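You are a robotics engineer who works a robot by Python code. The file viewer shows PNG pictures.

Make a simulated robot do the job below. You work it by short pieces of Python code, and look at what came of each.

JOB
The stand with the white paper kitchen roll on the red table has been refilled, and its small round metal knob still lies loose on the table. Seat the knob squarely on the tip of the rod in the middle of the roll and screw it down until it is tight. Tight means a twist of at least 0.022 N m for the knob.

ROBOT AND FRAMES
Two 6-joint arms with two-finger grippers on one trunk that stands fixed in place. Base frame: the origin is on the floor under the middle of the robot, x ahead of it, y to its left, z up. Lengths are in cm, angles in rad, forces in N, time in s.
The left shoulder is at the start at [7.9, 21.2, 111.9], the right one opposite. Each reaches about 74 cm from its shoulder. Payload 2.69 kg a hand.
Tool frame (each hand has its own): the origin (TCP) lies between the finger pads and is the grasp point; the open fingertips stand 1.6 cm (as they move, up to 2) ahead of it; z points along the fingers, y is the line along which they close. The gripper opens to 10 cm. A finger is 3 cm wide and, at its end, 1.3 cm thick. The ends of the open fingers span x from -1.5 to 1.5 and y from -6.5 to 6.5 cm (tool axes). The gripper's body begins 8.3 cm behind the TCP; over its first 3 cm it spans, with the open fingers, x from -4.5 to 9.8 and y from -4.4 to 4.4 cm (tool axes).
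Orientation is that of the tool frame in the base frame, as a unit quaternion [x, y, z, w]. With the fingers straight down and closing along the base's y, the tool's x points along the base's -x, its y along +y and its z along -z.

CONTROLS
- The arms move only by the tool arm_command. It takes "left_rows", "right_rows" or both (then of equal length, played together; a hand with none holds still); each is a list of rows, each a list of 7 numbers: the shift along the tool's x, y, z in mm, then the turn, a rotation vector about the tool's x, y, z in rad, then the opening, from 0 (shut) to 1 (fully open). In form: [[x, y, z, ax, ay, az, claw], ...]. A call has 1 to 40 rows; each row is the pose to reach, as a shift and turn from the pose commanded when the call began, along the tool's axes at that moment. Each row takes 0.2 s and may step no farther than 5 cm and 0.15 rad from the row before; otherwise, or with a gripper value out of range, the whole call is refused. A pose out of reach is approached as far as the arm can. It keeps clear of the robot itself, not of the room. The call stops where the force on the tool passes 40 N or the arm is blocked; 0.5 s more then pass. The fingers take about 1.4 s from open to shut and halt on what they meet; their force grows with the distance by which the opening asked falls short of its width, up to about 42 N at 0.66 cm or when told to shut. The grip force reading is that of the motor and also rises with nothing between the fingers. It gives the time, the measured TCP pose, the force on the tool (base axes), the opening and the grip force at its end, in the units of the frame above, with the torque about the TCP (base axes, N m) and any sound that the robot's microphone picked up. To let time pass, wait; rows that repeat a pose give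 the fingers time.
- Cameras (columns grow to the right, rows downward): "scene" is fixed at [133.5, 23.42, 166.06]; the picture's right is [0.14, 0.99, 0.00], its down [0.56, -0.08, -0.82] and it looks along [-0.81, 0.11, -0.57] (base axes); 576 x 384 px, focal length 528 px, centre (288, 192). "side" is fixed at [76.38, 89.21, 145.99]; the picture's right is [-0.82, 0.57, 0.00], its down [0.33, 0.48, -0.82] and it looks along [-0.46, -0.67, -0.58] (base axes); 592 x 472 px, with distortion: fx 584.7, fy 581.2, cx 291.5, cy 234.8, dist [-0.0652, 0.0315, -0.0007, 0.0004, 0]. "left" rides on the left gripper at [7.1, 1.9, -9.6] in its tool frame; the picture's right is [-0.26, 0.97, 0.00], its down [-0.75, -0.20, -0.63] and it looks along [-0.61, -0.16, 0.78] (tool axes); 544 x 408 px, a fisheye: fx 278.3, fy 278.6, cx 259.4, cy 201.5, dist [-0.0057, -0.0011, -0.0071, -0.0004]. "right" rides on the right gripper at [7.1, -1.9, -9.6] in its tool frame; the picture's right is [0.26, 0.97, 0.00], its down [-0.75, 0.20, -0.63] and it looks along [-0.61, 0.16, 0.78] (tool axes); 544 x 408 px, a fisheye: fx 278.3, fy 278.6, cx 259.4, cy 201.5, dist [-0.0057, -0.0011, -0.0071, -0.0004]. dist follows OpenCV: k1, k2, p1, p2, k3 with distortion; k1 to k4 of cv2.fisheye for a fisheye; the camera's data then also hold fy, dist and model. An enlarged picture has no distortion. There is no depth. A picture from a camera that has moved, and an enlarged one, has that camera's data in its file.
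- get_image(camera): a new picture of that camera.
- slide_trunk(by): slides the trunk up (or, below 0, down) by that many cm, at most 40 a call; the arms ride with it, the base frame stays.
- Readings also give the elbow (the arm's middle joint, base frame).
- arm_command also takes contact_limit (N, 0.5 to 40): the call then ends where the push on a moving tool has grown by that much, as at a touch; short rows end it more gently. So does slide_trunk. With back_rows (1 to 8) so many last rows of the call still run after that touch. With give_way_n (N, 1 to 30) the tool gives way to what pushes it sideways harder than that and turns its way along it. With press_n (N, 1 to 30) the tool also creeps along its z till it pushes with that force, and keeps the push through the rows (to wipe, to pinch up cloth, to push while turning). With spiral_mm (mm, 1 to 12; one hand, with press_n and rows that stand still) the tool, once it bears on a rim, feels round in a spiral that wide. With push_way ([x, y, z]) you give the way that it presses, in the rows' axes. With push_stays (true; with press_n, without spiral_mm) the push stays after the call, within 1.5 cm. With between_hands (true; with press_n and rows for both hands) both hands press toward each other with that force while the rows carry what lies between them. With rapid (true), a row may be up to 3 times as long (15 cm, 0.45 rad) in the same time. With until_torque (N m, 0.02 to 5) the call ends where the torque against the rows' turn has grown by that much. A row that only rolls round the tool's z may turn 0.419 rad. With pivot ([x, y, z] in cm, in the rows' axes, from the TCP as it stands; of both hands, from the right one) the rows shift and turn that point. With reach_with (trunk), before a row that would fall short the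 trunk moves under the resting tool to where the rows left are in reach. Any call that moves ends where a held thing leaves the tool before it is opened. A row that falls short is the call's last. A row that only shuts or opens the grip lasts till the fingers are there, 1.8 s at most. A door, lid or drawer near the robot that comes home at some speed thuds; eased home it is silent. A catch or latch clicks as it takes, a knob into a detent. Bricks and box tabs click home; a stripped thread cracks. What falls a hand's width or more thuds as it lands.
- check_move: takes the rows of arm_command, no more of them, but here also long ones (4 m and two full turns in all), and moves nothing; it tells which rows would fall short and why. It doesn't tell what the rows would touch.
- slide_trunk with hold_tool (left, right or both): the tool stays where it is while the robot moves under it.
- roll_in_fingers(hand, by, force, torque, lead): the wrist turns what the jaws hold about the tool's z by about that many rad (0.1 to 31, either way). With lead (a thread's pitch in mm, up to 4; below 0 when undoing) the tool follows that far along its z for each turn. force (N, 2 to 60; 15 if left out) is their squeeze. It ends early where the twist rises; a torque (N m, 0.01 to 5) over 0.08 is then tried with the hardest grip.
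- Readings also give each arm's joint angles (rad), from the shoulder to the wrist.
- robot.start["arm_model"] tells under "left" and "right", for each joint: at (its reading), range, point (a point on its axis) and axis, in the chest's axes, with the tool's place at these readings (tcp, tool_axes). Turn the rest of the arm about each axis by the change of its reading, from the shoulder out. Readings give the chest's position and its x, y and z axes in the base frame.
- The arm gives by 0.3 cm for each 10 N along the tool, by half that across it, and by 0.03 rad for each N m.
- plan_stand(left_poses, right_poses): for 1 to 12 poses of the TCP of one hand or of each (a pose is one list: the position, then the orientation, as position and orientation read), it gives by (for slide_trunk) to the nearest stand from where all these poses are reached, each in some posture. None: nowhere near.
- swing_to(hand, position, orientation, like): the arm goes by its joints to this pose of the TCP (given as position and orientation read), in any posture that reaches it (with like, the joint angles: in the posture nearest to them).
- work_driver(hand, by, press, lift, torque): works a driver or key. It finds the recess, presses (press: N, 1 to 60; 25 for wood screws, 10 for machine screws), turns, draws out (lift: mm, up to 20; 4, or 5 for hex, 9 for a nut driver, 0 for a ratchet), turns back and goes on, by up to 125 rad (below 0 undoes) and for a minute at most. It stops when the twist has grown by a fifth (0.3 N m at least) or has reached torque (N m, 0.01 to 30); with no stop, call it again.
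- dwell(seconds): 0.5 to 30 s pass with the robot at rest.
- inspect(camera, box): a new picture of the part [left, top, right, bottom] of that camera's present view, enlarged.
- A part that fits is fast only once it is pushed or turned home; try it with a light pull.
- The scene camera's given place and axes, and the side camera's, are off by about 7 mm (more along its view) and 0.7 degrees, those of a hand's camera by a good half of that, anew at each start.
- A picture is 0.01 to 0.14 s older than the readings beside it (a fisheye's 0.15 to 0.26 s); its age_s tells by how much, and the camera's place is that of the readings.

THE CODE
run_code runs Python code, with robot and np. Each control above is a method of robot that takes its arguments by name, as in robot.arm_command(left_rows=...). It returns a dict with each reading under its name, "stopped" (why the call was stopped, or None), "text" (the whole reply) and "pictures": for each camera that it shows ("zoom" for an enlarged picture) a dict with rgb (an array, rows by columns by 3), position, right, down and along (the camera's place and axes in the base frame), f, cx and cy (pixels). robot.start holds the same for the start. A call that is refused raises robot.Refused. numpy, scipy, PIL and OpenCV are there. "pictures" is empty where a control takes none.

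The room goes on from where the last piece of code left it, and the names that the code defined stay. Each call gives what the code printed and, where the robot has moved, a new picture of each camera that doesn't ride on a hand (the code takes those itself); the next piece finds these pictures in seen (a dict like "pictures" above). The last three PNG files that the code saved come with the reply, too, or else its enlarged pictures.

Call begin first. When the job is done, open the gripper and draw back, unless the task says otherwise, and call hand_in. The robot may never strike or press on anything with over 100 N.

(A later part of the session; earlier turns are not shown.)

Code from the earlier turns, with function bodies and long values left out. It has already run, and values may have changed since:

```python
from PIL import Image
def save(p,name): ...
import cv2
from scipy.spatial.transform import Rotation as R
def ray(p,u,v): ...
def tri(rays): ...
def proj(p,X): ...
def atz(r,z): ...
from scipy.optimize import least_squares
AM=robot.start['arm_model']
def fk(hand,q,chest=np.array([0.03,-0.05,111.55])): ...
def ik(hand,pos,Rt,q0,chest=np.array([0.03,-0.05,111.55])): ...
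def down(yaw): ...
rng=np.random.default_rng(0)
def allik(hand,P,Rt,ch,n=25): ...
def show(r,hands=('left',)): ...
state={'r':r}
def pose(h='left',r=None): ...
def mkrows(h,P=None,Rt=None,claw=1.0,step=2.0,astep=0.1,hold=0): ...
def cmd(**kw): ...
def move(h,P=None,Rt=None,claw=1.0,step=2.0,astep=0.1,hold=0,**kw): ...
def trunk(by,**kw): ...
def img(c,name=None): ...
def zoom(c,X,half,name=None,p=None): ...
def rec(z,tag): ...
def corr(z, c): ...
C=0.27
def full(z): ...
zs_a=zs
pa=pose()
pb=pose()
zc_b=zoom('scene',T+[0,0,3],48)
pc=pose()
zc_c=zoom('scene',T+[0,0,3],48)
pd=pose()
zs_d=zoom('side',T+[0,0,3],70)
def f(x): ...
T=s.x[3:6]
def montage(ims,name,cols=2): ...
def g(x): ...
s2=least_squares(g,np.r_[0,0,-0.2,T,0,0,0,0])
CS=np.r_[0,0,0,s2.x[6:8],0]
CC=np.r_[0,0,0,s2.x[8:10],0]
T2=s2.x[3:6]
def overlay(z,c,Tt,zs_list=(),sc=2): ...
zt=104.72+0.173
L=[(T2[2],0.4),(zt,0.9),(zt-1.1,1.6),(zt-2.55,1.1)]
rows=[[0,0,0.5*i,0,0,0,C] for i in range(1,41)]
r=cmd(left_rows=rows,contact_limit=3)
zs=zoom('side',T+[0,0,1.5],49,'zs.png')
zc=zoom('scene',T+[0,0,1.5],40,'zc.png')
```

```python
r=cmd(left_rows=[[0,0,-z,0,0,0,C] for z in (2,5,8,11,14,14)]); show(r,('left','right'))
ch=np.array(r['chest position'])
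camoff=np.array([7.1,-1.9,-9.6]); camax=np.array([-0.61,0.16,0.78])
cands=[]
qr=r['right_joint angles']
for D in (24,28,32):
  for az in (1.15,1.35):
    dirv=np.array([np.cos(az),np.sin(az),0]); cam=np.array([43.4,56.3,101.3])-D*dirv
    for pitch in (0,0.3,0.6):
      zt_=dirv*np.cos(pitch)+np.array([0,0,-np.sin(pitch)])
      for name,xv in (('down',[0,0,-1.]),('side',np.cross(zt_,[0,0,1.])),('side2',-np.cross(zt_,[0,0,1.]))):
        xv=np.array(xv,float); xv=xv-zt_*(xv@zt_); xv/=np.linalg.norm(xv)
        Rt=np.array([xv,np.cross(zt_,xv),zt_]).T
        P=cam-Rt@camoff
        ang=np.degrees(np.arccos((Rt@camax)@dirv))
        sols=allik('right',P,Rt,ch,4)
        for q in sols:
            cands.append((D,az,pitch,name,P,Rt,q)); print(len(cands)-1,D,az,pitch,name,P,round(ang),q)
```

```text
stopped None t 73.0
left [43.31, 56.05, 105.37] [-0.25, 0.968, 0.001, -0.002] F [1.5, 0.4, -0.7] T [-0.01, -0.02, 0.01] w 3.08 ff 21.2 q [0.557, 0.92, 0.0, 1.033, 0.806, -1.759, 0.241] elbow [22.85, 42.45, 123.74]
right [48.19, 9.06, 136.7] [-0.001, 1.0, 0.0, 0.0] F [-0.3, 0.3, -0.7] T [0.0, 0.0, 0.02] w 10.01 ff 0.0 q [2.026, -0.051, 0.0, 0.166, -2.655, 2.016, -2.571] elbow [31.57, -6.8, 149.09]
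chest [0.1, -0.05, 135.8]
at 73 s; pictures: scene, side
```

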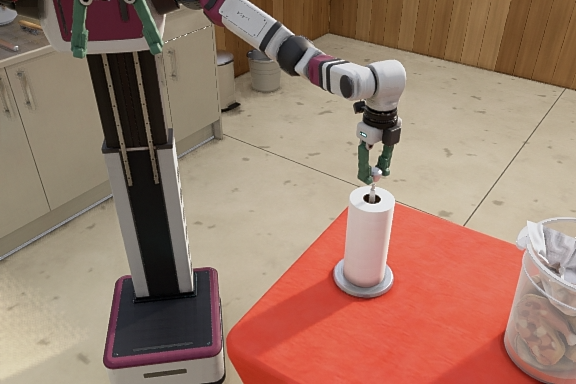

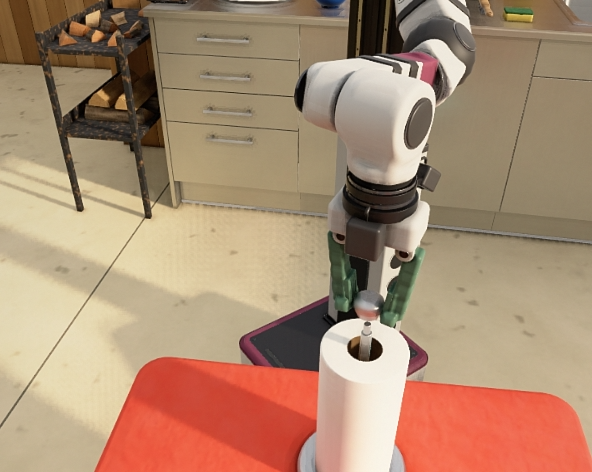

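```python
from scipy.optimize import minimize
idx=[0,1,3,4,5,6]; rg=np.array(AM['right']['range'])[idx]
tgt=np.array([43.4,56.3,101.3])
def cost(x,ret=False):
    q=np.zeros(7);q[idx]=x
    p,Rm,pt=fk('right',q,ch); cam=p+Rm@camoff; d=tgt-cam; D=np.linalg.norm(d); dt=Rm.T@d/D
    want=np.array([-0.25,0.08,0.965])
    ang=np.degrees(np.arccos(np.clip(dt@want/np.linalg.norm(want),-1,1)))
    if ret: return q,p,Rm,cam,D,dt,pt
    return D+2*(cam[2]-101.5)**2+0.02*ang**2
best=[]
for k in range(14):
    s_=minimize(cost,rng.uniform(rg[:,0]+.1,rg[:,1]-.1),bounds=list(zip(rg[:,0]+0.12,rg[:,1]-0.12)),method='L-BFGS-B')
    best.append((s_.fun,s_.x))
best.sort(key=lambda b:b[0])
for c_,x in best[:8]:
    q,p,Rm,cam,D,dt,pt=cost(x,True); print(round(c_,1),'q',q,'tcp',p,'cam',cam,round(D,1),dt,'toolz',Rm[:,2],'toolx',Rm[:,0],'elbow',pt[3])
```

```text
46.0 q [ 1.124 -0.281  0.     0.155  1.656 -1.091 -2.423] tcp [ 47.098  21.564 105.726] cam [ 52.507  11.607 101.51 ] 45.6 [-0.174  0.089  0.981] toolz [-0.04   0.992 -0.117] toolx [ 0.473 -0.085 -0.877] elbow [ 31.67   -8.215 124.627]
46.6 q [ 0.947 -0.281  0.     0.155 -1.673  1.107  1.46 ] tcp [ 46.707  21.042 106.234] cam [ 47.171   9.904 101.553] 46.5 [-0.238  0.064  0.969] toolz [-0.1    0.963 -0.25 ] toolx [-0.322 -0.269 -0.908] elbow [ 29.747  -9.456 120.613]
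46.6 q [ 0.947 -0.281  0.     0.155 -1.673  1.107  1.46 ] tcp [ 46.707  21.042 106.234] cam [ 47.171   9.904 101.553] 46.5 [-0.238  0.064  0.969] toolz [-0.1    0.963 -0.25 ] toolx [-0.322 -0.269 -0.908] elbow [ 29.747  -9.456 120.613]
53.4 q [ 0.464 -0.281  0.     0.157 -1.381  1.283 -2.882] tcp [37.036 15.039 96.257] cam [ 32.661   5.194 101.745] 52.2 [-0.128  0.114  0.985] toolz [0.062 0.995 0.084] toolx [-0.276 -0.064  0.959] elbow [ 21.167 -12.126 111.975]
53.4 q [ 0.464 -0.281  0.     0.157 -1.381  1.283 -2.882] tcp [37.036 15.039 96.257] cam [ 32.661   5.194 101.744] 52.2 [-0.128  0.114  0.985] toolz [0.062 0.995 0.084] toolx [-0.276 -0.064  0.959] elbow [ 21.167 -12.126 111.975]
133.2 q [-1.032  1.273  0.     2.052 -2.742 -0.501 -2.739] tcp [ 21.787 -31.205 106.614] cam [ 12.881 -38.622 103.172] 99.7 [-0.234  0.667  0.708] toolz [ 0.812  0.476 -0.338] toolx [-0.292 -0.17  -0.941] elbow [ -7.009 -46.888 133.509]
133.2 q [-1.032  1.273  0.     2.052 -2.742 -0.501 -2.739] tcp [ 21.787 -31.205 106.614] cam [ 12.881 -38.622 103.172] 99.7 [-0.234  0.667  0.708] toolz [ 0.812  0.476 -0.338] toolx [-0.292 -0.17  -0.941] elbow [ -7.009 -46.888 133.509]
141.7 q [-1.032  1.05   0.     2.026 -2.742 -0.436  2.882] tcp [ 21.288 -32.062 104.503] cam [ 13.046 -40.779 102.999] 101.7 [-0.595  0.569  0.568] toolz [ 0.896  0.309 -0.319] toolx [-0.067 -0.616 -0.785] elbow [-11.187 -43.634 129.888]
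at 73 s; pictures: none, as the robot has not moved
```

```python
q,p,Rm,cam,D,dt,pt=cost(best[1][1],True)
r=robot.swing_to(hand='right',position=[float(v) for v in p],orientation=[float(v) for v in R.from_matrix(Rm).as_quat()],like=[float(v) for v in q]); state['r']=r; show(r,('left','right'))
move('left',[43.40,56.28,105.2],down(-1.4),C,astep=0.14,hold=2)
pr=img('right','r.png')
zr=zoom('right',T+[0,0,1.5],30,'zr.png',pr)
full(zr)
```

```text
stopped None t 77.6
left [43.32, 56.1, 105.34] [-0.25, 0.968, 0.0, -0.001] F [-0.4, -0.4, 0.7] T [0.02, 0.01, 0.02] w 3.08 ff 21.6 q [0.559, 0.92, 0.0, 1.031, 0.808, -1.759, 0.241] elbow [22.56, 42.59, 123.11]
right [46.82, 21.08, 106.18] [-0.484, 0.627, 0.518, 0.323] F [0.4, -0.7, 1.2] T [-0.03, -0.03, -0.01] w 10.01 ff 0.1 q [0.935, -0.279, 0.0, 0.185, -1.691, 1.108, 1.484] elbow [29.09, -9.26, 120.27]
chest [-0.03, 0.09, 135.62]
stopped None t 80.8
left [43.37, 56.27, 105.2] [0.646, 0.763, 0.002, 0.0] F [-0.2, -0.7, 0.0] T [0.01, -0.01, -0.03] w 3.08 ff 21.1 q [0.553, 0.923, 0.0, 1.031, 0.812, -1.749, -1.672] elbow [22.71, 42.88, 123.57]
chest [-0.03, 0.09, 135.62]
{'position': array([ 47.08,  10.01, 101.61]), 'right': array([-0.993, -0.078,  0.088]), 'down': array([ 0.112, -0.404,  0.908]), 'along': array([-0.035,  0.912,  0.41 ]), 'f': 2029.3, 'cx': 267.0, 'cy': 1153.8, 'age_s': 0.185}
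at 81 s; pictures: scene, side, r.png, zr.png
```

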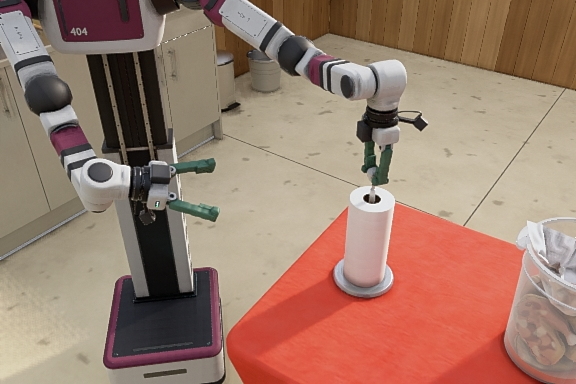

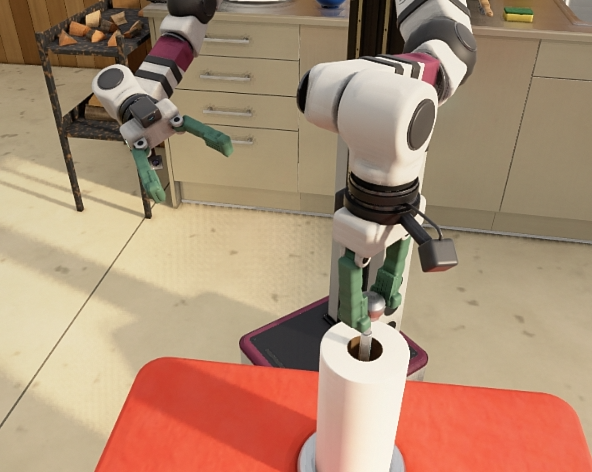

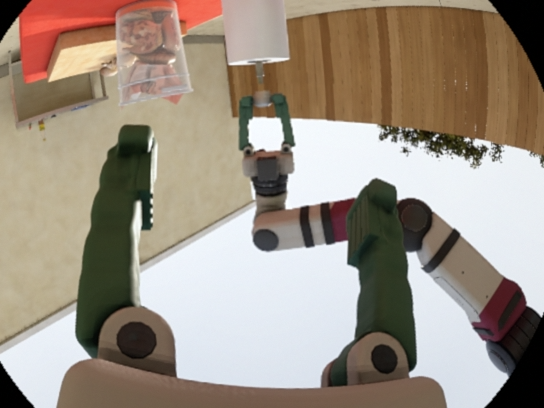

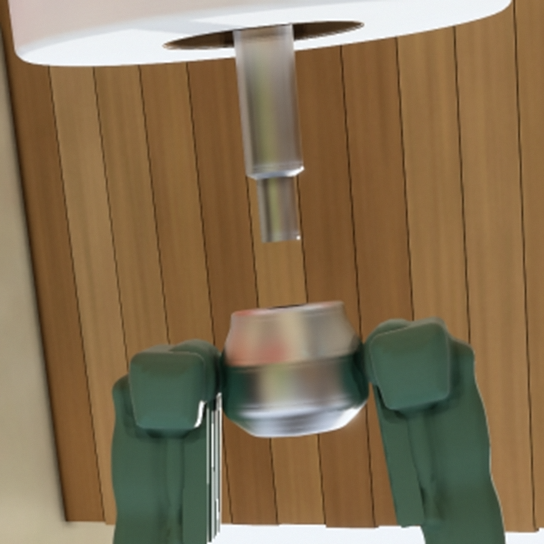

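```python
def rect(z,c=np.zeros(6),ctr=None,half=3.5,ppc=100):
    ctr=np.array([43.4,56.28,102.3]) if ctr is None else ctr
    z=corr(z,c); d=ctr-z['position']; d[2]=0; d/=np.linalg.norm(d); rt=np.cross(d,[0,0,1.])
    n=int(2*half*ppc)
    src=np.float32([[0,0],[n,0],[n,n],[0,n]])
    dst=np.float32([proj(z,ctr+rt*(u/ppc-half)+np.array([0,0,half-v/ppc])) for u,v in src])
    H=cv2.getPerspectiveTransform(src,dst)
    im=cv2.warpPerspective(z['rgb'],H,(n,n),flags=cv2.INTER_CUBIC|cv2.WARP_INVERSE_MAP)
    for k in range(0,n,10):
        cv2.line(im,(0,k),(20 if k%100==0 else 8,k),(255,255,0),1)
    return im
def lev(name=None):
    z=zoom('right',T+[0,0,1.5],30); im=rect(z)
    if name: Image.fromarray(im).save(name)
    return im
v0=rect(zr)
rows=[[0,0,0.5*i,0,0,0,C] for i in range(1,41)]
r=cmd(left_rows=rows,contact_limit=3); show(r)
v1=lev()
montage([v0,v1],'m.png')
```

```text
stopped stopped in row 38 (left hand): the force on the tool changed by as much as was asked; the commanded pose now lies on the row's line, as far along as the tool got t 88.9
left [43.37, 56.44, 103.16] [0.645, 0.764, 0.001, 0.0] F [0.4, -0.3, -2.9] T [0.01, 0.01, -0.04] w 3.08 ff 21.6 q [0.559, 0.892, 0.0, 0.967, 0.778, -1.695, -1.702] elbow [22.97, 42.26, 122.73]
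chest [0.1, -0.04, 135.65]
at 89 s; pictures: scene, side, m.png
```

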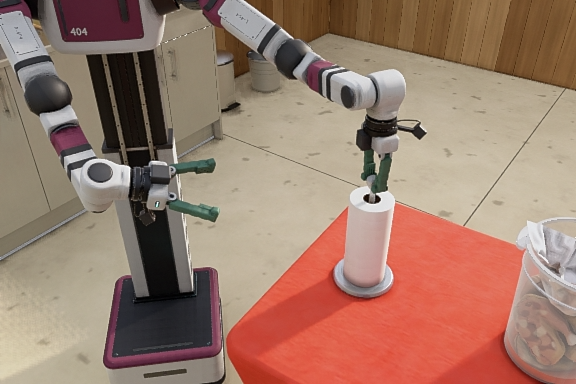

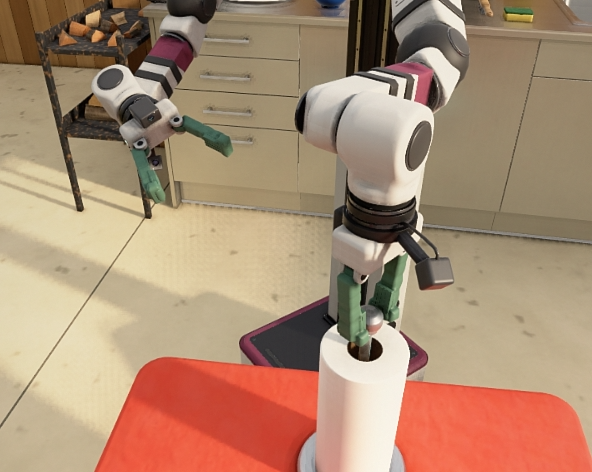

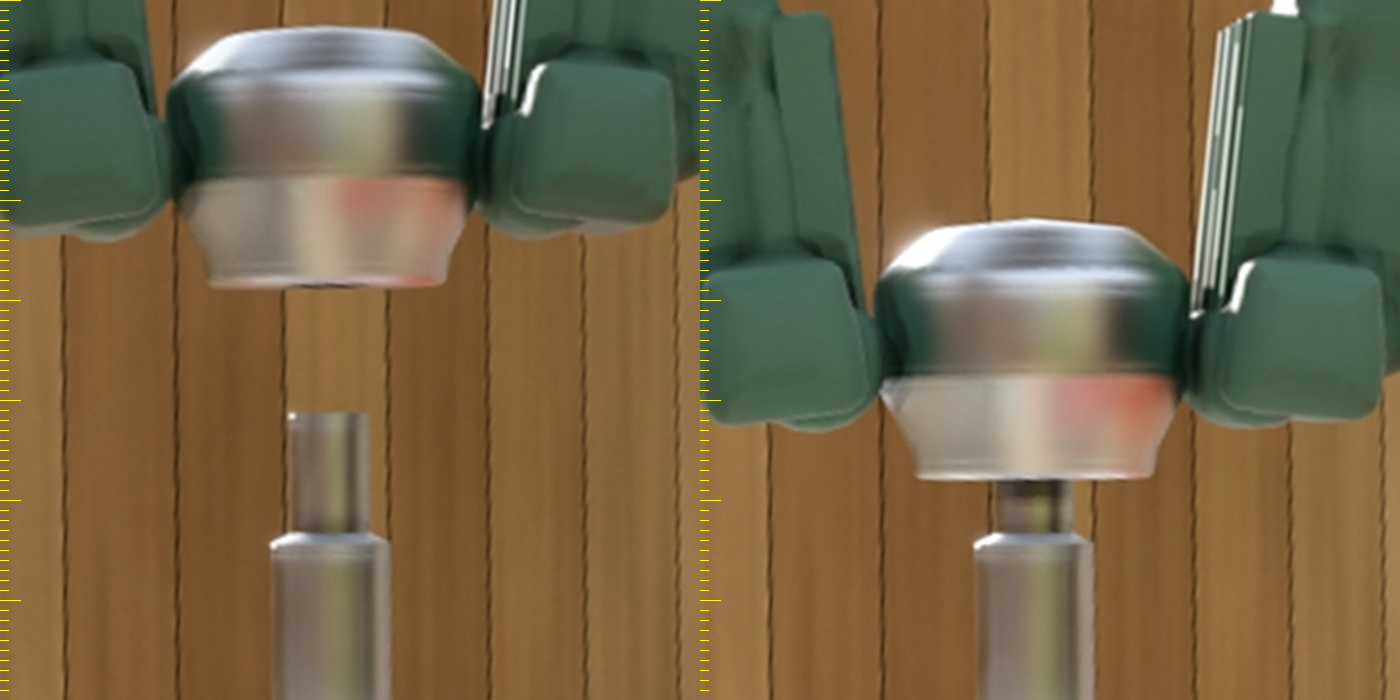

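```python
r=robot.dwell(seconds=2); state['r']=r; print(r['text'])
zs=zoom('side',T+[0,0,1.5],49,'zs.png'); zc=zoom('scene',T+[0,0,1.5],40,'zc.png')
base0=robot.inspect(camera='scene',box=[313,235,415,303])['pictures']['zoom']; save(base0,'b0.png')
```

```text
clock: 90.9
left_position: [43.36, 56.45, 103.16]
left_orientation: [0.645, 0.764, 0.001, 0.0]
left_force: [1.5, -0.5, -1.4]
left_mean force: [1.48, -1.06, -1.62]
left_ft_torque: [-0.03, 0.02, 0.01]
left_grip_width: 3.08
left_finger_force: 21.6
left_joint angles: [0.559, 0.892, 0.0, 0.965, 0.778, -1.695, -1.703]
left_elbow: [22.97, 42.26, 122.73]
right_position: [46.76, 21.09, 106.2]
right_orientation: [-0.486, 0.625, 0.518, 0.323]
right_force: [0.4, -1.1, -0.2]
right_mean force: [0.06, -0.07, 0.11]
right_ft_torque: [-0.01, 0.0, -0.01]
right_grip_width: 10.01
right_finger_force: 0.0
right_joint angles: [0.937, -0.281, 0.0, 0.183, -1.691, 1.108, 1.48]
right_elbow: [29.62, -9.66, 120.16]
trunk travel left (down, up): [-91.5, 2.5]
chest position: [0.11, -0.04, 135.65]
chest axes: [[1.0, -0.0001, -0.0008], [0.0001, 1.0, -0.0002], [0.0008, 0.0002, 1.0]]
at 91 s; pictures: scene, side, zs.png, zc.png, b0.png
```

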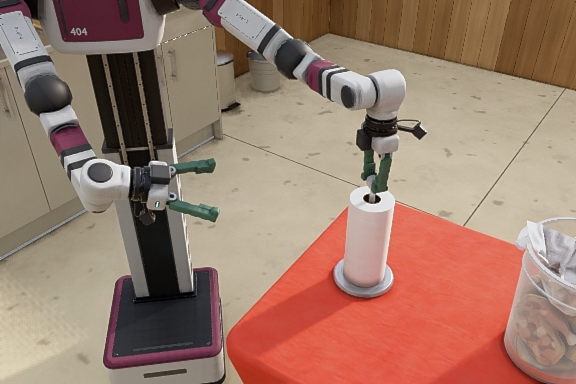

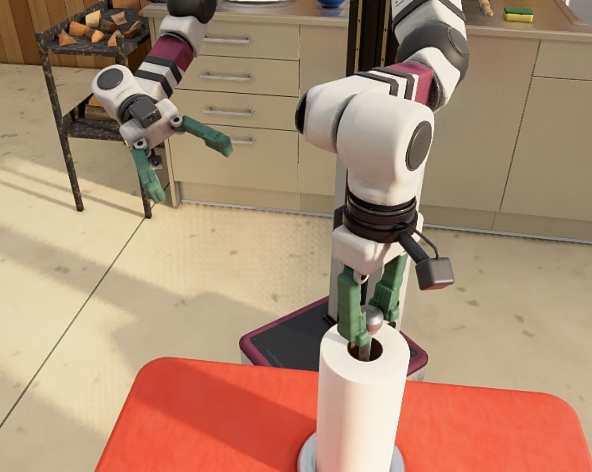

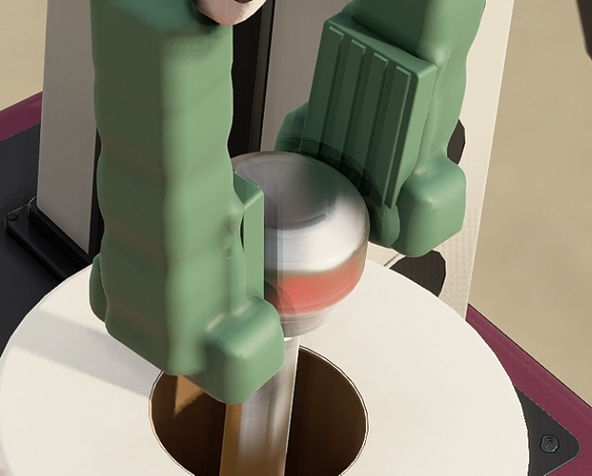

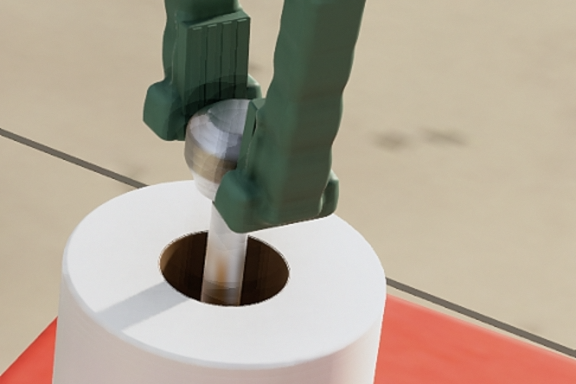

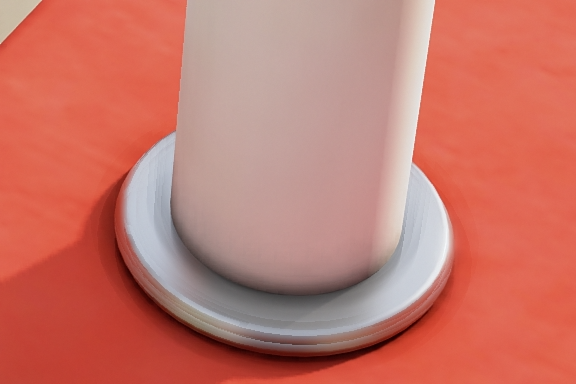

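```python
p,Rm=pose()
d=Rm.T@np.array([0.3,-0.5,0])
r=cmd(left_rows=[[float(d[0]),float(d[1]),0,0,0,0,C]]*4); show(r); print(r.get('left_mean force'))
r=cmd(left_rows=[[0,0,0,0,0,0,C]]*6,press_n=3); show(r); print(r.get('left_mean force'))
v2=lev()
r=cmd(left_rows=[[0,0,0,0,0,0.08*i,C] for i in range(1,15)],press_n=3,until_torque=0.07); print(r['text'])
v3=lev()
montage([v2,v3],'m.png')
```

```text
stopped None t 91.7
left [43.36, 56.45, 103.16] [0.645, 0.764, 0.001, 0.0] F [1.3, -2.1, -1.3] T [-0.04, -0.03, 0.02] w 3.08 ff 21.9 q [0.559, 0.892, 0.0, 0.965, 0.778, -1.695, -1.702] elbow [22.95, 41.9, 122.65]
chest [0.11, -0.04, 135.65]
[1.77, -1.22, -1.57]
stopped None t 93.1
left [43.36, 56.44, 103.16] [0.645, 0.765, 0.002, 0.001] F [0.6, -0.7, 2.5] T [-0.03, -0.01, 0.0] w 3.08 ff 21.8 q [0.565, 0.89, 0.0, 0.953, 0.773, -1.691, -1.709] elbow [22.93, 42.35, 122.76]
chest [-0.04, -0.09, 135.72]
[1.47, -0.51, 2.87]
clock: 96.4
left_position: [43.55, 56.27, 103.15]
left_orientation: [0.953, 0.303, 0.002, 0.0]
left_force: [3.1, -0.7, 0.9]
left_ft_torque: [-0.02, 0.0, 0.02]
left_grip_width: 3.08
left_finger_force: 21.4
left_joint angles: [0.562, 0.89, 0.0, 0.96, 0.775, -1.691, -2.829]
left_elbow: [22.99, 41.67, 122.88]
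right_position: [46.66, 20.95, 106.08]
right_orientation: [-0.486, 0.625, 0.518, 0.323]
right_force: [-0.2, -0.3, 0.5]
right_ft_torque: [0.01, -0.03, 0.0]
right_grip_width: 10.01
right_finger_force: 0.1
right_joint angles: [0.937, -0.281, 0.0, 0.183, -1.691, 1.108, 1.48]
right_elbow: [29.69, -9.23, 120.53]
left joints allow a turn about the tool's z of: [0.175, -5.76]
trunk travel left (down, up): [-91.5, 2.5]
chest position: [-0.01, -0.0, 135.57]
chest axes: [[1.0, -0.0001, -0.0007], [0.0001, 1.0, 0.0], [0.0007, 0.0, 1.0]]
at 96 s; pictures: scene, side, m.png
```

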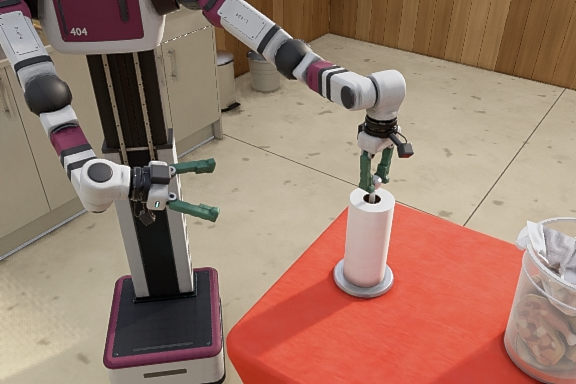

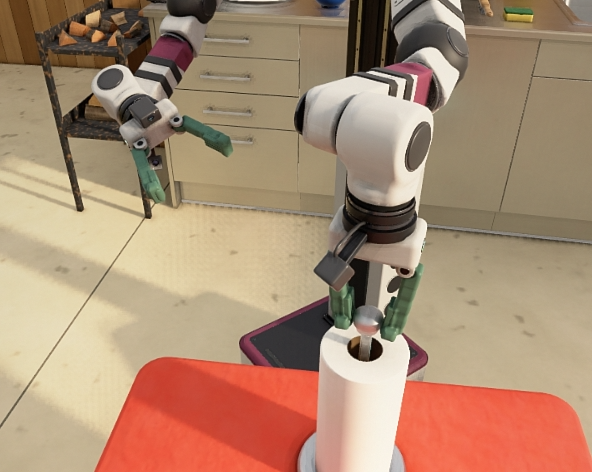

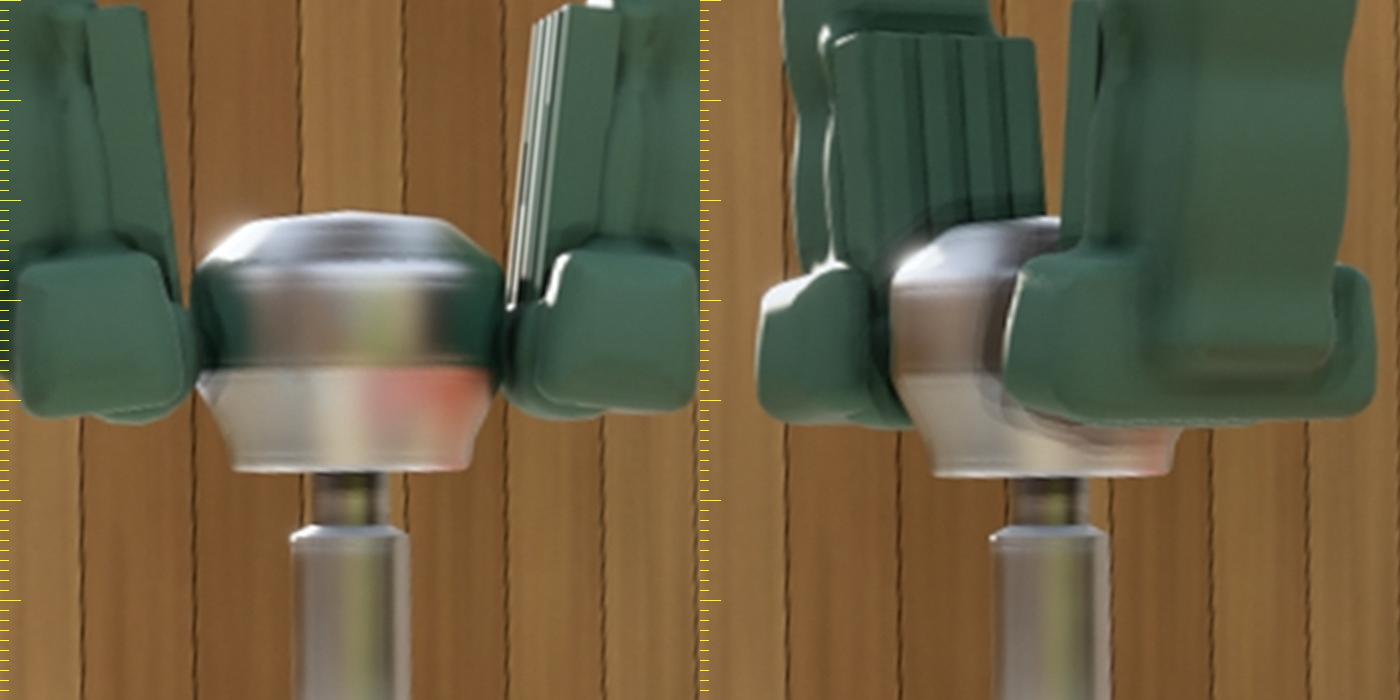

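```python
r=cmd(left_rows=[[0,0,0,0,0,0,0.42]]*3); show(r)
r=cmd(left_rows=[[0,0,0,0,0,-0.14*i,0.42] for i in range(1,31)]+[[0,0,0,0,0,-4.2,0.42]]*2); show(r)
v4=lev()
zl=zoom('left',T+[0,0,1.5],60,'zl.png')
zs=zoom('side',T+[0,0,1.5],49,'zs.png')
montage([v2,v4],'m.png')
```

```text
stopped None t 97.7
left [43.38, 56.36, 103.29] [0.953, 0.302, 0.002, 0.0] F [0.0, 0.2, -0.2] T [0.0, 0.01, -0.01] w 4.22 ff 0.0 q [0.56, 0.89, 0.0, 0.956, 0.775, -1.689, -2.834] elbow [22.73, 42.13, 122.8]
chest [0.16, 0.03, 135.63]
stopped None t 104.2
left [43.35, 56.39, 103.24] [0.743, -0.669, 0.0, 0.001] F [0.2, 0.0, 0.0] T [-0.02, -0.01, 0.01] w 4.22 ff 0.1 q [0.569, 0.888, 0.0, 0.939, 0.773, -1.689, 1.363] elbow [23.18, 42.01, 122.73]
chest [0.16, 0.03, 135.63]
at 104 s; pictures: scene, side, zl.png, zs.png, m.png
```

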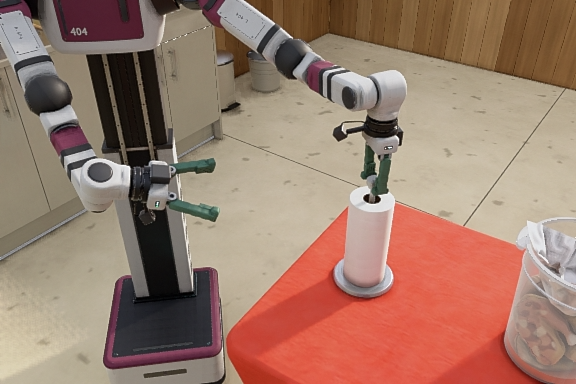

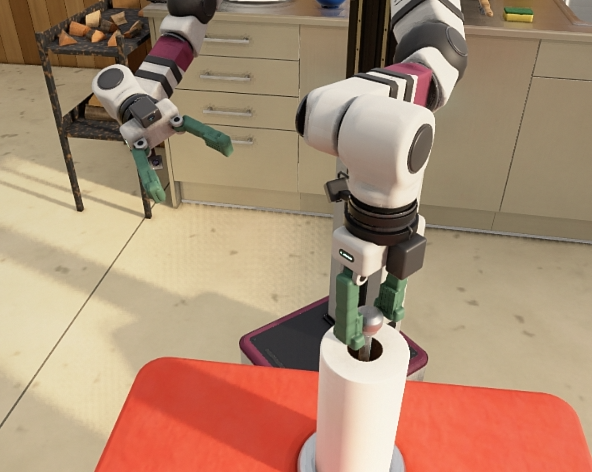

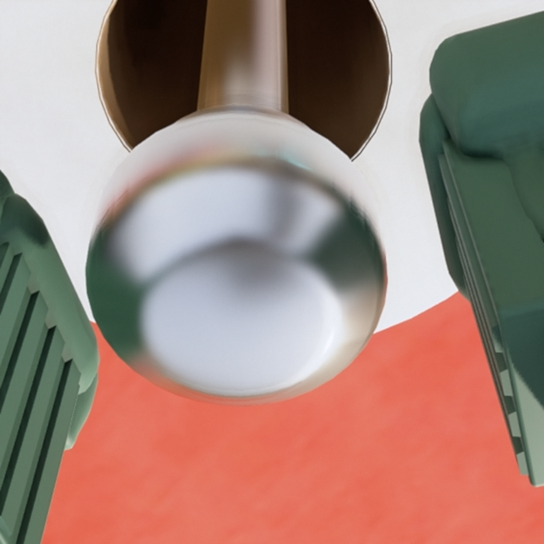

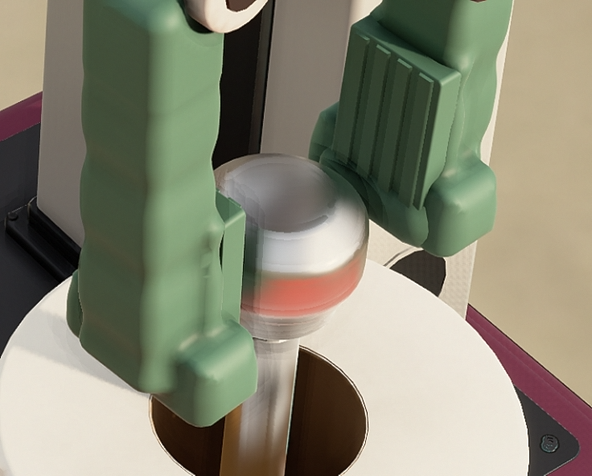

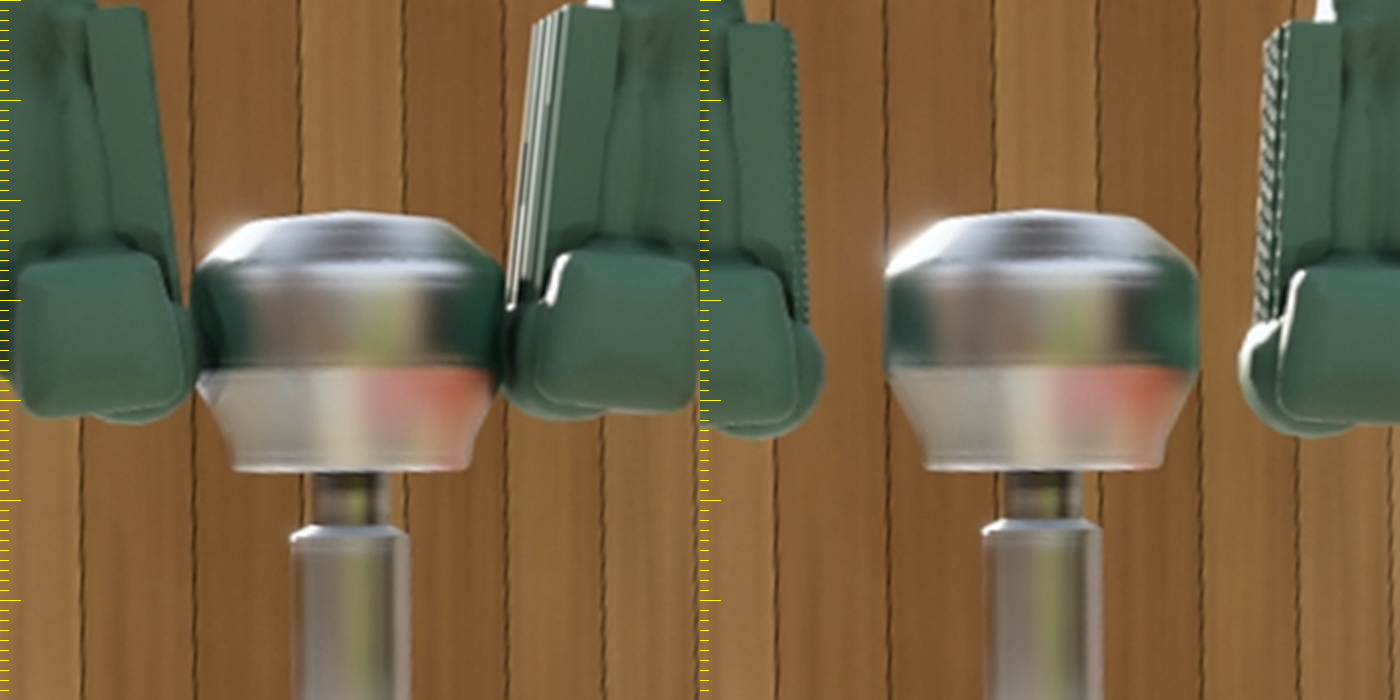

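```python
p,Rm=pose()
d=Rm.T@np.array([1.0,-0.5,0])
r=cmd(left_rows=[[float(d[0]),float(d[1]),0,0,0,0,0.42]]*3); show(r)
r=robot.roll_in_fingers(hand='left',by=3.14,force=12,torque=0.05,lead=3); state['r']=r; print(r['text'])
v5=lev()
montage([v4,v5],'m.png')
```

```text
stopped None t 105.1
left [43.44, 56.4, 103.09] [0.743, -0.67, 0.0, 0.001] F [-0.6, -0.1, -0.3] T [0.01, -0.01, 0.02] w 4.22 ff 0.2 q [0.576, 0.885, 0.0, 0.932, 0.768, -1.689, 1.358] elbow [23.27, 41.93, 122.95]
chest [0.16, 0.03, 135.63]
clock: 112.9
left_position: [43.49, 56.27, 102.97]
left_orientation: [0.67, 0.742, 0.003, 0.0]
left_force: [0.2, 0.4, -0.2]
left_mean force: [-0.09, -0.45, -0.69]
left_ft_torque: [-0.03, 0.03, 0.03]
left_grip_width: 4.76
left_finger_force: 0.0
left_joint angles: [0.56, 0.885, 0.0, 0.958, 0.77, -1.688, -1.77]
left_elbow: [23.35, 41.73, 122.78]
right_position: [46.72, 21.2, 106.19]
right_orientation: [-0.485, 0.626, 0.518, 0.324]
right_force: [-0.6, 1.2, 0.2]
right_mean force: [-0.05, -0.3, -0.14]
right_ft_torque: [0.01, 0.0, -0.01]
right_grip_width: 10.01
right_finger_force: 0.1
right_joint angles: [0.937, -0.281, 0.0, 0.183, -1.691, 1.108, 1.48]
right_elbow: [29.64, -9.63, 120.28]
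trunk travel left (down, up): [-91.5, 2.5]
chest position: [0.16, 0.02, 135.63]
chest axes: [[1.0, 0.0001, -0.0002], [-0.0001, 1.0, -0.0002], [0.0002, 0.0002, 1.0]]
fingers rolled: 3.142
strokes: 2
at 113 s; pictures: scene, side, m.png
```

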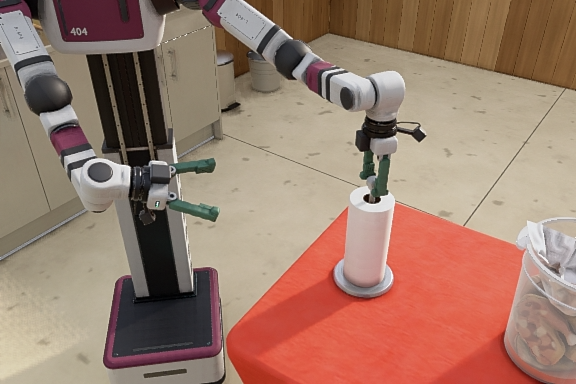

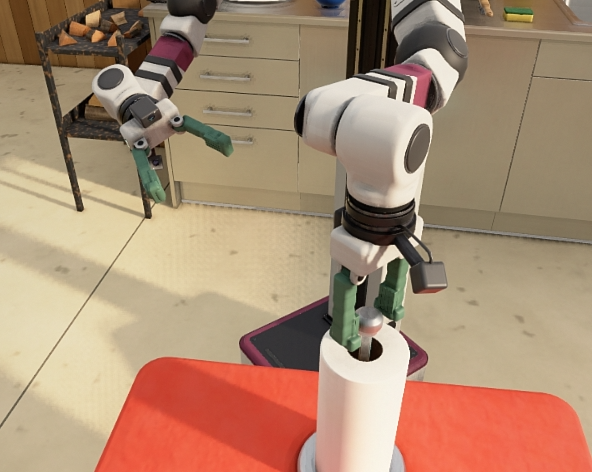

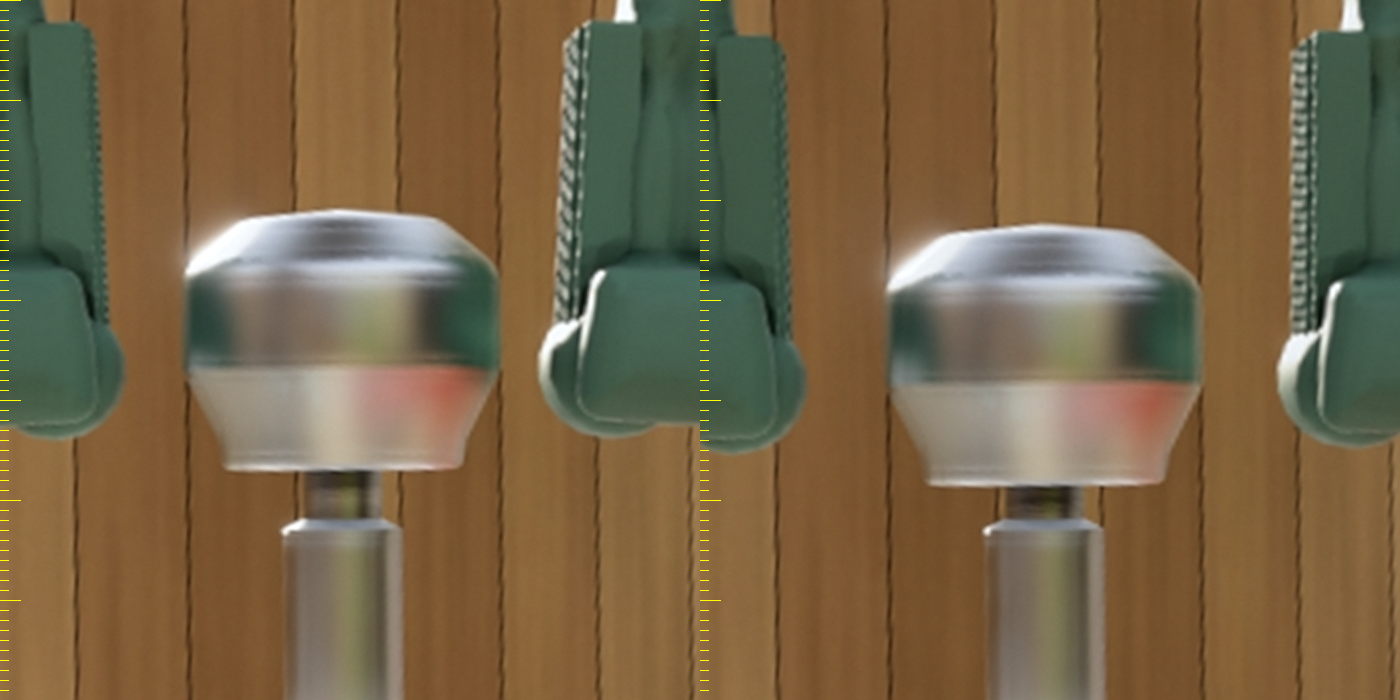

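```python
def back(a,c=0.46):
    n=int(np.ceil(abs(a)/0.3))
    r=cmd(left_rows=[[0,0,0,0,0,-a*i/n,c] for i in range(1,n+1)]+[[0,0,0,0,0,-a,c]]*2); show(r); return r
back(3.14)
r=robot.roll_in_fingers(hand='left',by=3.14,force=12,torque=0.05,lead=3); state['r']=r; print(r['text'])
v6=lev()
montage([v5,v6],'m.png')
```

```text
stopped None t 115.6
left [43.4, 56.2, 103.01] [0.744, -0.668, -0.002, 0.0] F [0.1, 0.9, 0.3] T [0.01, -0.03, -0.01] w 4.62 ff 0.1 q [0.565, 0.881, 0.0, 0.955, 0.764, -1.695, 1.375] elbow [23.2, 41.75, 122.72]
chest [0.17, 0.02, 135.63]
clock: 123.8
left_position: [43.48, 56.36, 102.84]
left_orientation: [0.667, 0.745, 0.0, -0.001]
left_force: [0.1, -0.3, -0.1]
left_mean force: [0.02, 0.28, -0.25]
left_ft_torque: [-0.03, 0.01, -0.02]
left_grip_width: 4.76
left_finger_force: 0.1
left_joint angles: [0.569, 0.881, 0.0, 0.939, 0.764, -1.684, -1.773]
left_elbow: [23.36, 41.78, 122.63]
right_position: [46.73, 21.17, 106.19]
right_orientation: [-0.485, 0.626, 0.518, 0.324]
right_force: [-0.6, 0.0, -0.1]
right_mean force: [0.06, 0.1, 0.07]
right_ft_torque: [0.01, -0.01, 0.0]
right_grip_width: 10.01
right_finger_force: 0.1
right_joint angles: [0.935, -0.279, 0.0, 0.185, -1.691, 1.108, 1.48]
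right_elbow: [29.25, -9.58, 120.07]
trunk travel left (down, up): [-91.5, 2.5]
chest position: [0.16, 0.01, 135.63]
chest axes: [[1.0, -0.0001, -0.0002], [0.0001, 1.0, -0.0002], [0.0002, 0.0002, 1.0]]
fingers rolled: 3.142
strokes: 2
at 124 s; pictures: scene, side, m.png
```

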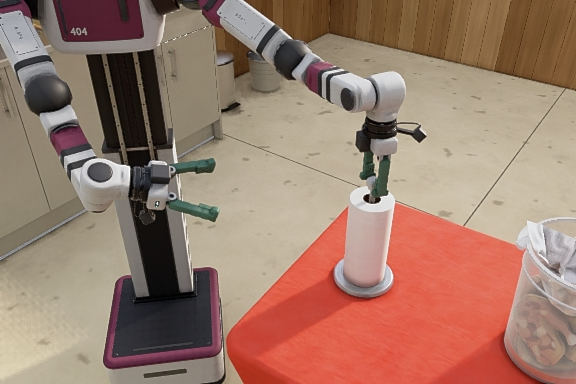

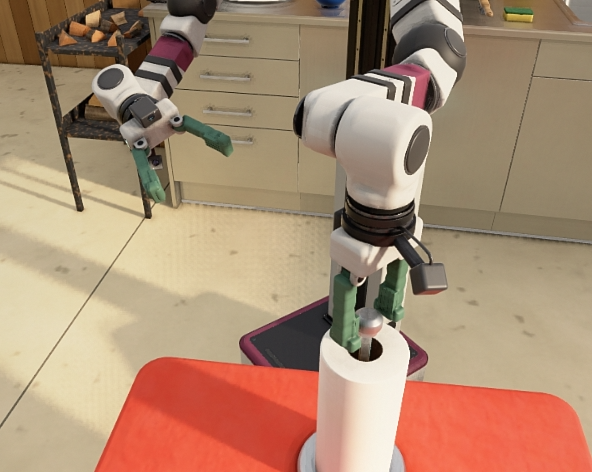

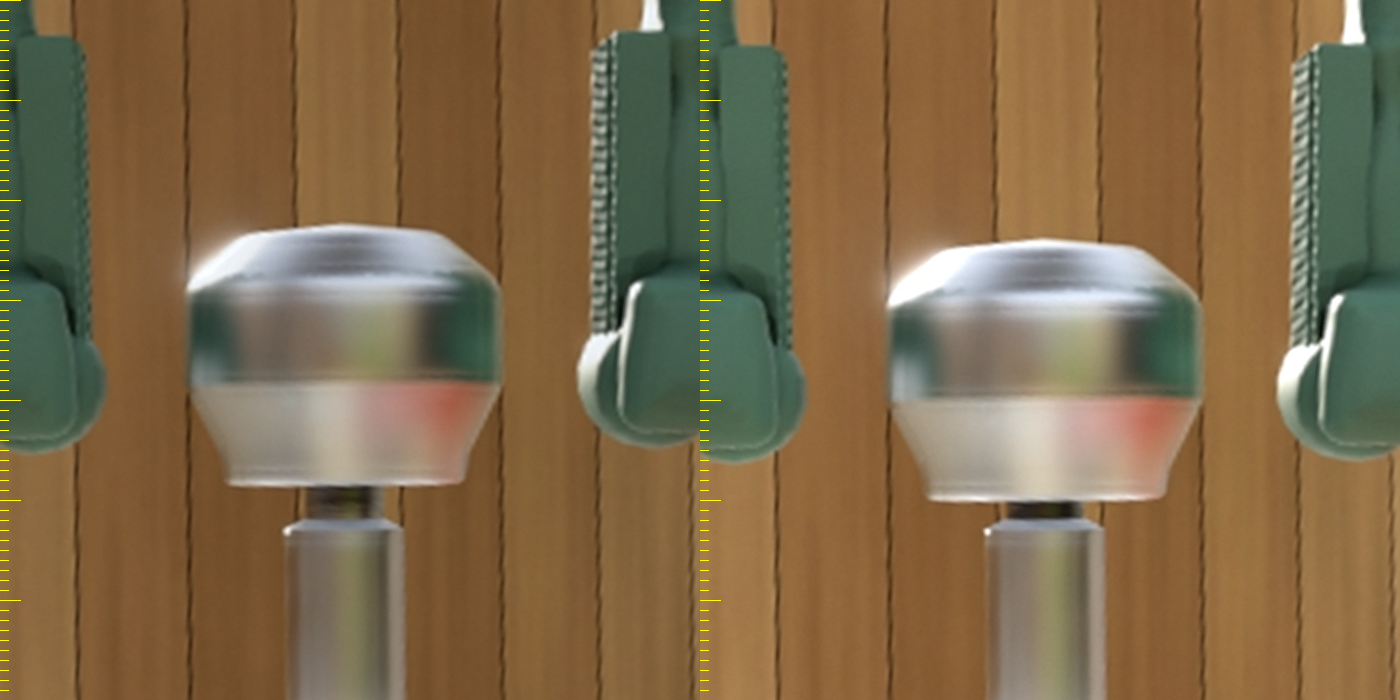

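```python
back(3.14)
r=robot.roll_in_fingers(hand='left',by=2.4,force=12,torque=0.05,lead=3); state['r']=r; print(r['text'][-200:]); show(r)
back(2.4)
v7=lev()
def meanft(n=16):
    F=[];Tq=[]
    for _ in range(n):
        r=robot.dwell(seconds=0.5); F.append(r['left_mean force']); Tq.append(r['left_ft_torque'])
    state['r']=r
    F=np.array(F);Tq=np.array(Tq)
    print('F',F.mean(0),'T',Tq.mean(0),'sd',Tq.std(0),'se',round(Tq[:,2].std()/np.sqrt(n),4),'q6',r['left_joint angles'][6],'z',r['left_position'][2])
    return F.mean(0),Tq.mean(0)
F0,T0=meanft(24)
montage([v6,v7],'m.png')
```

```text
stopped None t 126.5
left [43.53, 56.4, 102.85] [0.742, -0.67, -0.002, 0.001] F [0.3, -0.5, 0.5] T [0.01, -0.01, 0.04] w 4.57 ff 0.1 q [0.576, 0.88, 0.0, 0.927, 0.761, -1.684, 1.358] elbow [23.54, 41.85, 122.69]
chest [0.17, 0.03, 135.63]
5]
trunk travel left (down, up): [-91.5, 2.5]
chest position: [0.17, 0.02, 135.63]
chest axes: [[1.0, 0.0001, -0.0002], [-0.0001, 1.0, -0.0002], [0.0002, 0.0002, 1.0]]
fingers rolled: 2.409
strokes: 2
stopped None t 134.4
left [43.43, 56.34, 102.77] [0.356, 0.934, 0.002, 0.0] F [-1.0, 0.5, 0.6] T [-0.02, 0.01, -0.05] w 4.77 ff 0.0 q [0.56, 0.881, 0.0, 0.951, 0.768, -1.682, -1.035] elbow [22.95, 42.02, 122.3]
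chest [0.17, 0.02, 135.63]
stopped None t 136.5
left [43.4, 56.22, 102.79] [0.743, -0.669, -0.002, -0.002] F [0.1, 0.1, -0.4] T [0.0, -0.02, 0.03] w 4.55 ff 0.0 q [0.567, 0.878, 0.0, 0.941, 0.759, -1.684, 1.367] elbow [23.19, 41.68, 122.58]
chest [0.16, 0.02, 135.63]
F [ 0.047 -0.069  0.004] T [0.003 0.002 0.002] sd [0.022 0.017 0.021] se 0.0044 q6 1.363 z 102.8
at 149 s; pictures: scene, side, m.png
```

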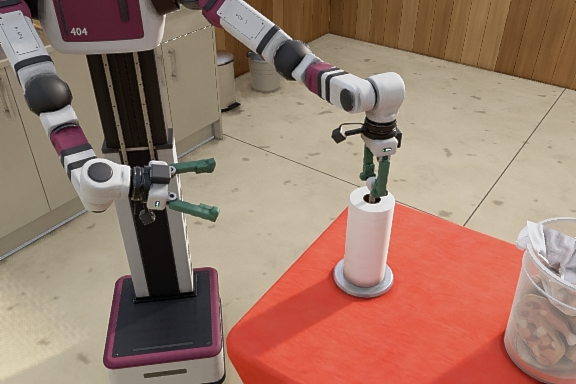

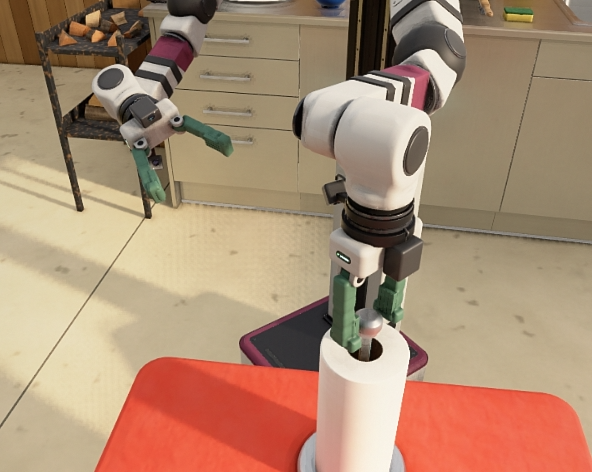

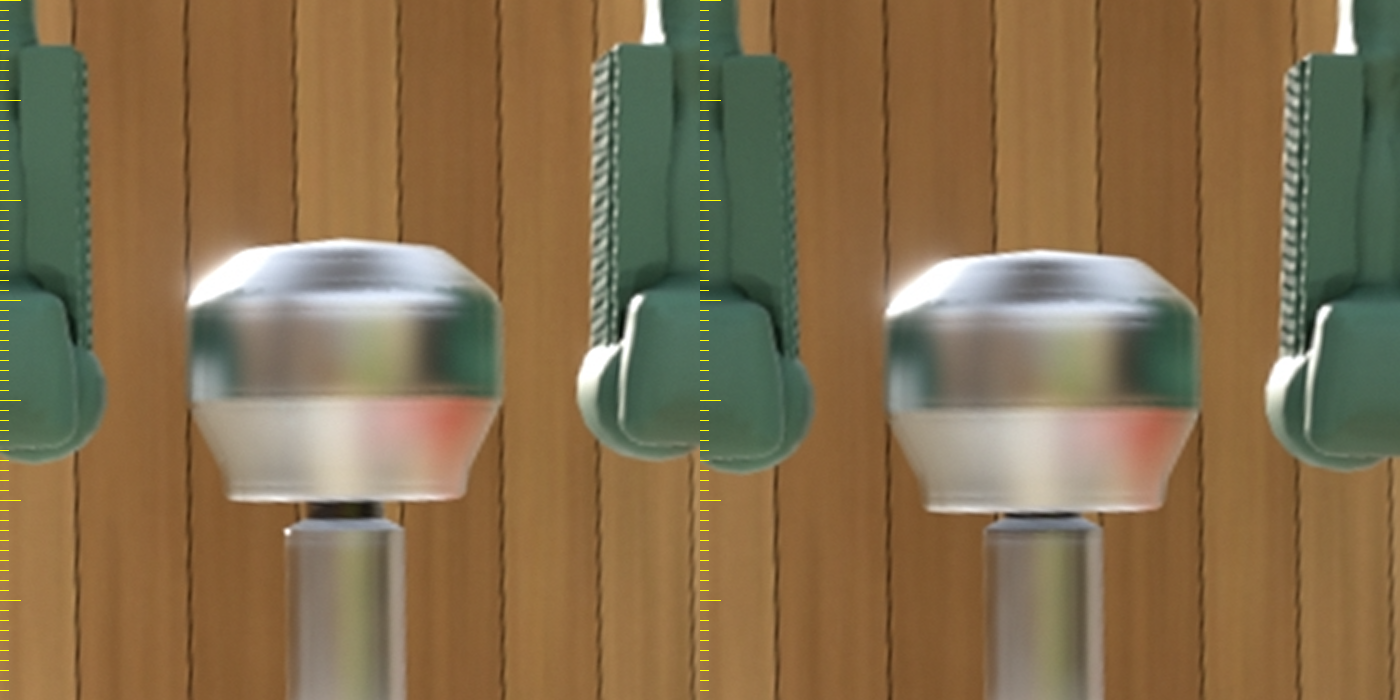

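```python
G=0.28
r=cmd(left_rows=[[0,0,0,0,0,0,c] for c in (0.40,0.35,0.31,G,G,G)]); show(r)
meanft(10)
tot=0
for k in range(14):
    r=cmd(left_rows=[[0,0,0.048*0.05*i*10,0,0,0.05*i,G] for i in (1,2,3)],until_torque=0.06)
    tot+=0.15
    print(k,round(tot,2),r['stopped'],[l for l in r['text'].split('\n') if 'sound' in l or 'heard' in l])
    F,Tq=meanft(10)
    if Tq[2]>0.025 or r['stopped']: break
v8=lev()
montage([v7,v8],'m.png')
```

```text
stopped None t 151.2
left [43.4, 56.26, 102.77] [0.742, -0.67, 0.001, -0.001] F [0.0, -1.1, 0.6] T [-0.02, 0.02, 0.0] w 3.24 ff 22.2 q [0.564, 0.881, 0.0, 0.941, 0.768, -1.679, 1.361] elbow [23.21, 41.87, 122.81]
chest [0.16, 0.01, 135.63]
F [-0.296 -0.505  0.093] T [-0.011  0.049  0.004] sd [0.019 0.019 0.022] se 0.0068 q6 1.361 z 102.77
0 0.15 None []
F [-0.549 -0.523  0.171] T [-0.007  0.005  0.003] sd [0.017 0.019 0.016] se 0.0049 q6 1.215 z 102.76
1 0.3 None []
F [0.309 1.808 1.264] T [ 0.026 -0.025 -0.003] sd [0.014 0.021 0.021] se 0.0065 q6 1.063 z 102.76
2 0.45 None []
F [0.343 2.204 1.264] T [ 0.03   0.001 -0.004] sd [0.022 0.011 0.02 ] se 0.0062 q6 0.92 z 102.75
3 0.6 None []
F [1.613 1.935 1.08 ] T [ 0.035 -0.014  0.002] sd [0.023 0.014 0.016] se 0.0051 q6 0.773 z 102.74
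4 0.75 None []
F [-1.036  0.664  0.017] T [0.004 0.014 0.009] sd [0.024 0.022 0.023] se 0.0071 q6 0.625 z 102.74
5 0.9 None []
F [-1.11   0.479 -0.034] T [0.004 0.007 0.   ] sd [0.019 0.012 0.019] se 0.006 q6 0.469 z 102.69
6 1.05 None []
F [-1.219 -1.17   0.066] T [-0.014  0.015  0.003] sd [0.017 0.01  0.014] se 0.0045 q6 0.314 z 102.68
7 1.2 None []
F [-1.369 -1.015 -0.036] T [-0.011  0.013  0.004] sd [0.028 0.013 0.017] se 0.0053 q6 0.161 z 102.68
8 1.35 None []
F [-0.817  0.484 -0.06 ] T [0.033 0.014 0.003] sd [0.019 0.025 0.021] se 0.0065 q6 0.021 z 102.68
9 1.5 None []
F [-1.207  0.277 -2.32 ] T [-0.041 -0.002 -0.01 ] sd [0.016 0.022 0.025] se 0.008 q6 -0.131 z 102.69
10 1.65 None []
F [-0.904  1.561  0.046] T [0.007 0.004 0.003] sd [0.018 0.017 0.018] se 0.0057 q6 -0.279 z 102.68
11 1.8 None []
F [-1.256  0.019 -2.483] T [-0.002  0.015 -0.003] sd [0.019 0.018 0.022] se 0.0071 q6 -0.429 z 102.68
12 1.95 None []
F [-1.331  0.958  0.069] T [ 0.053  0.004 -0.005] sd [0.023 0.017 0.016] se 0.0051 q6 -0.588 z 102.67
13 2.1 None []
F [-1.035  0.375  0.023] T [ 0.032 -0.011  0.001] sd [0.016 0.014 0.02 ] se 0.0062 q6 -0.733 z 102.66
at 242 s; pictures: scene, side, m.png
```

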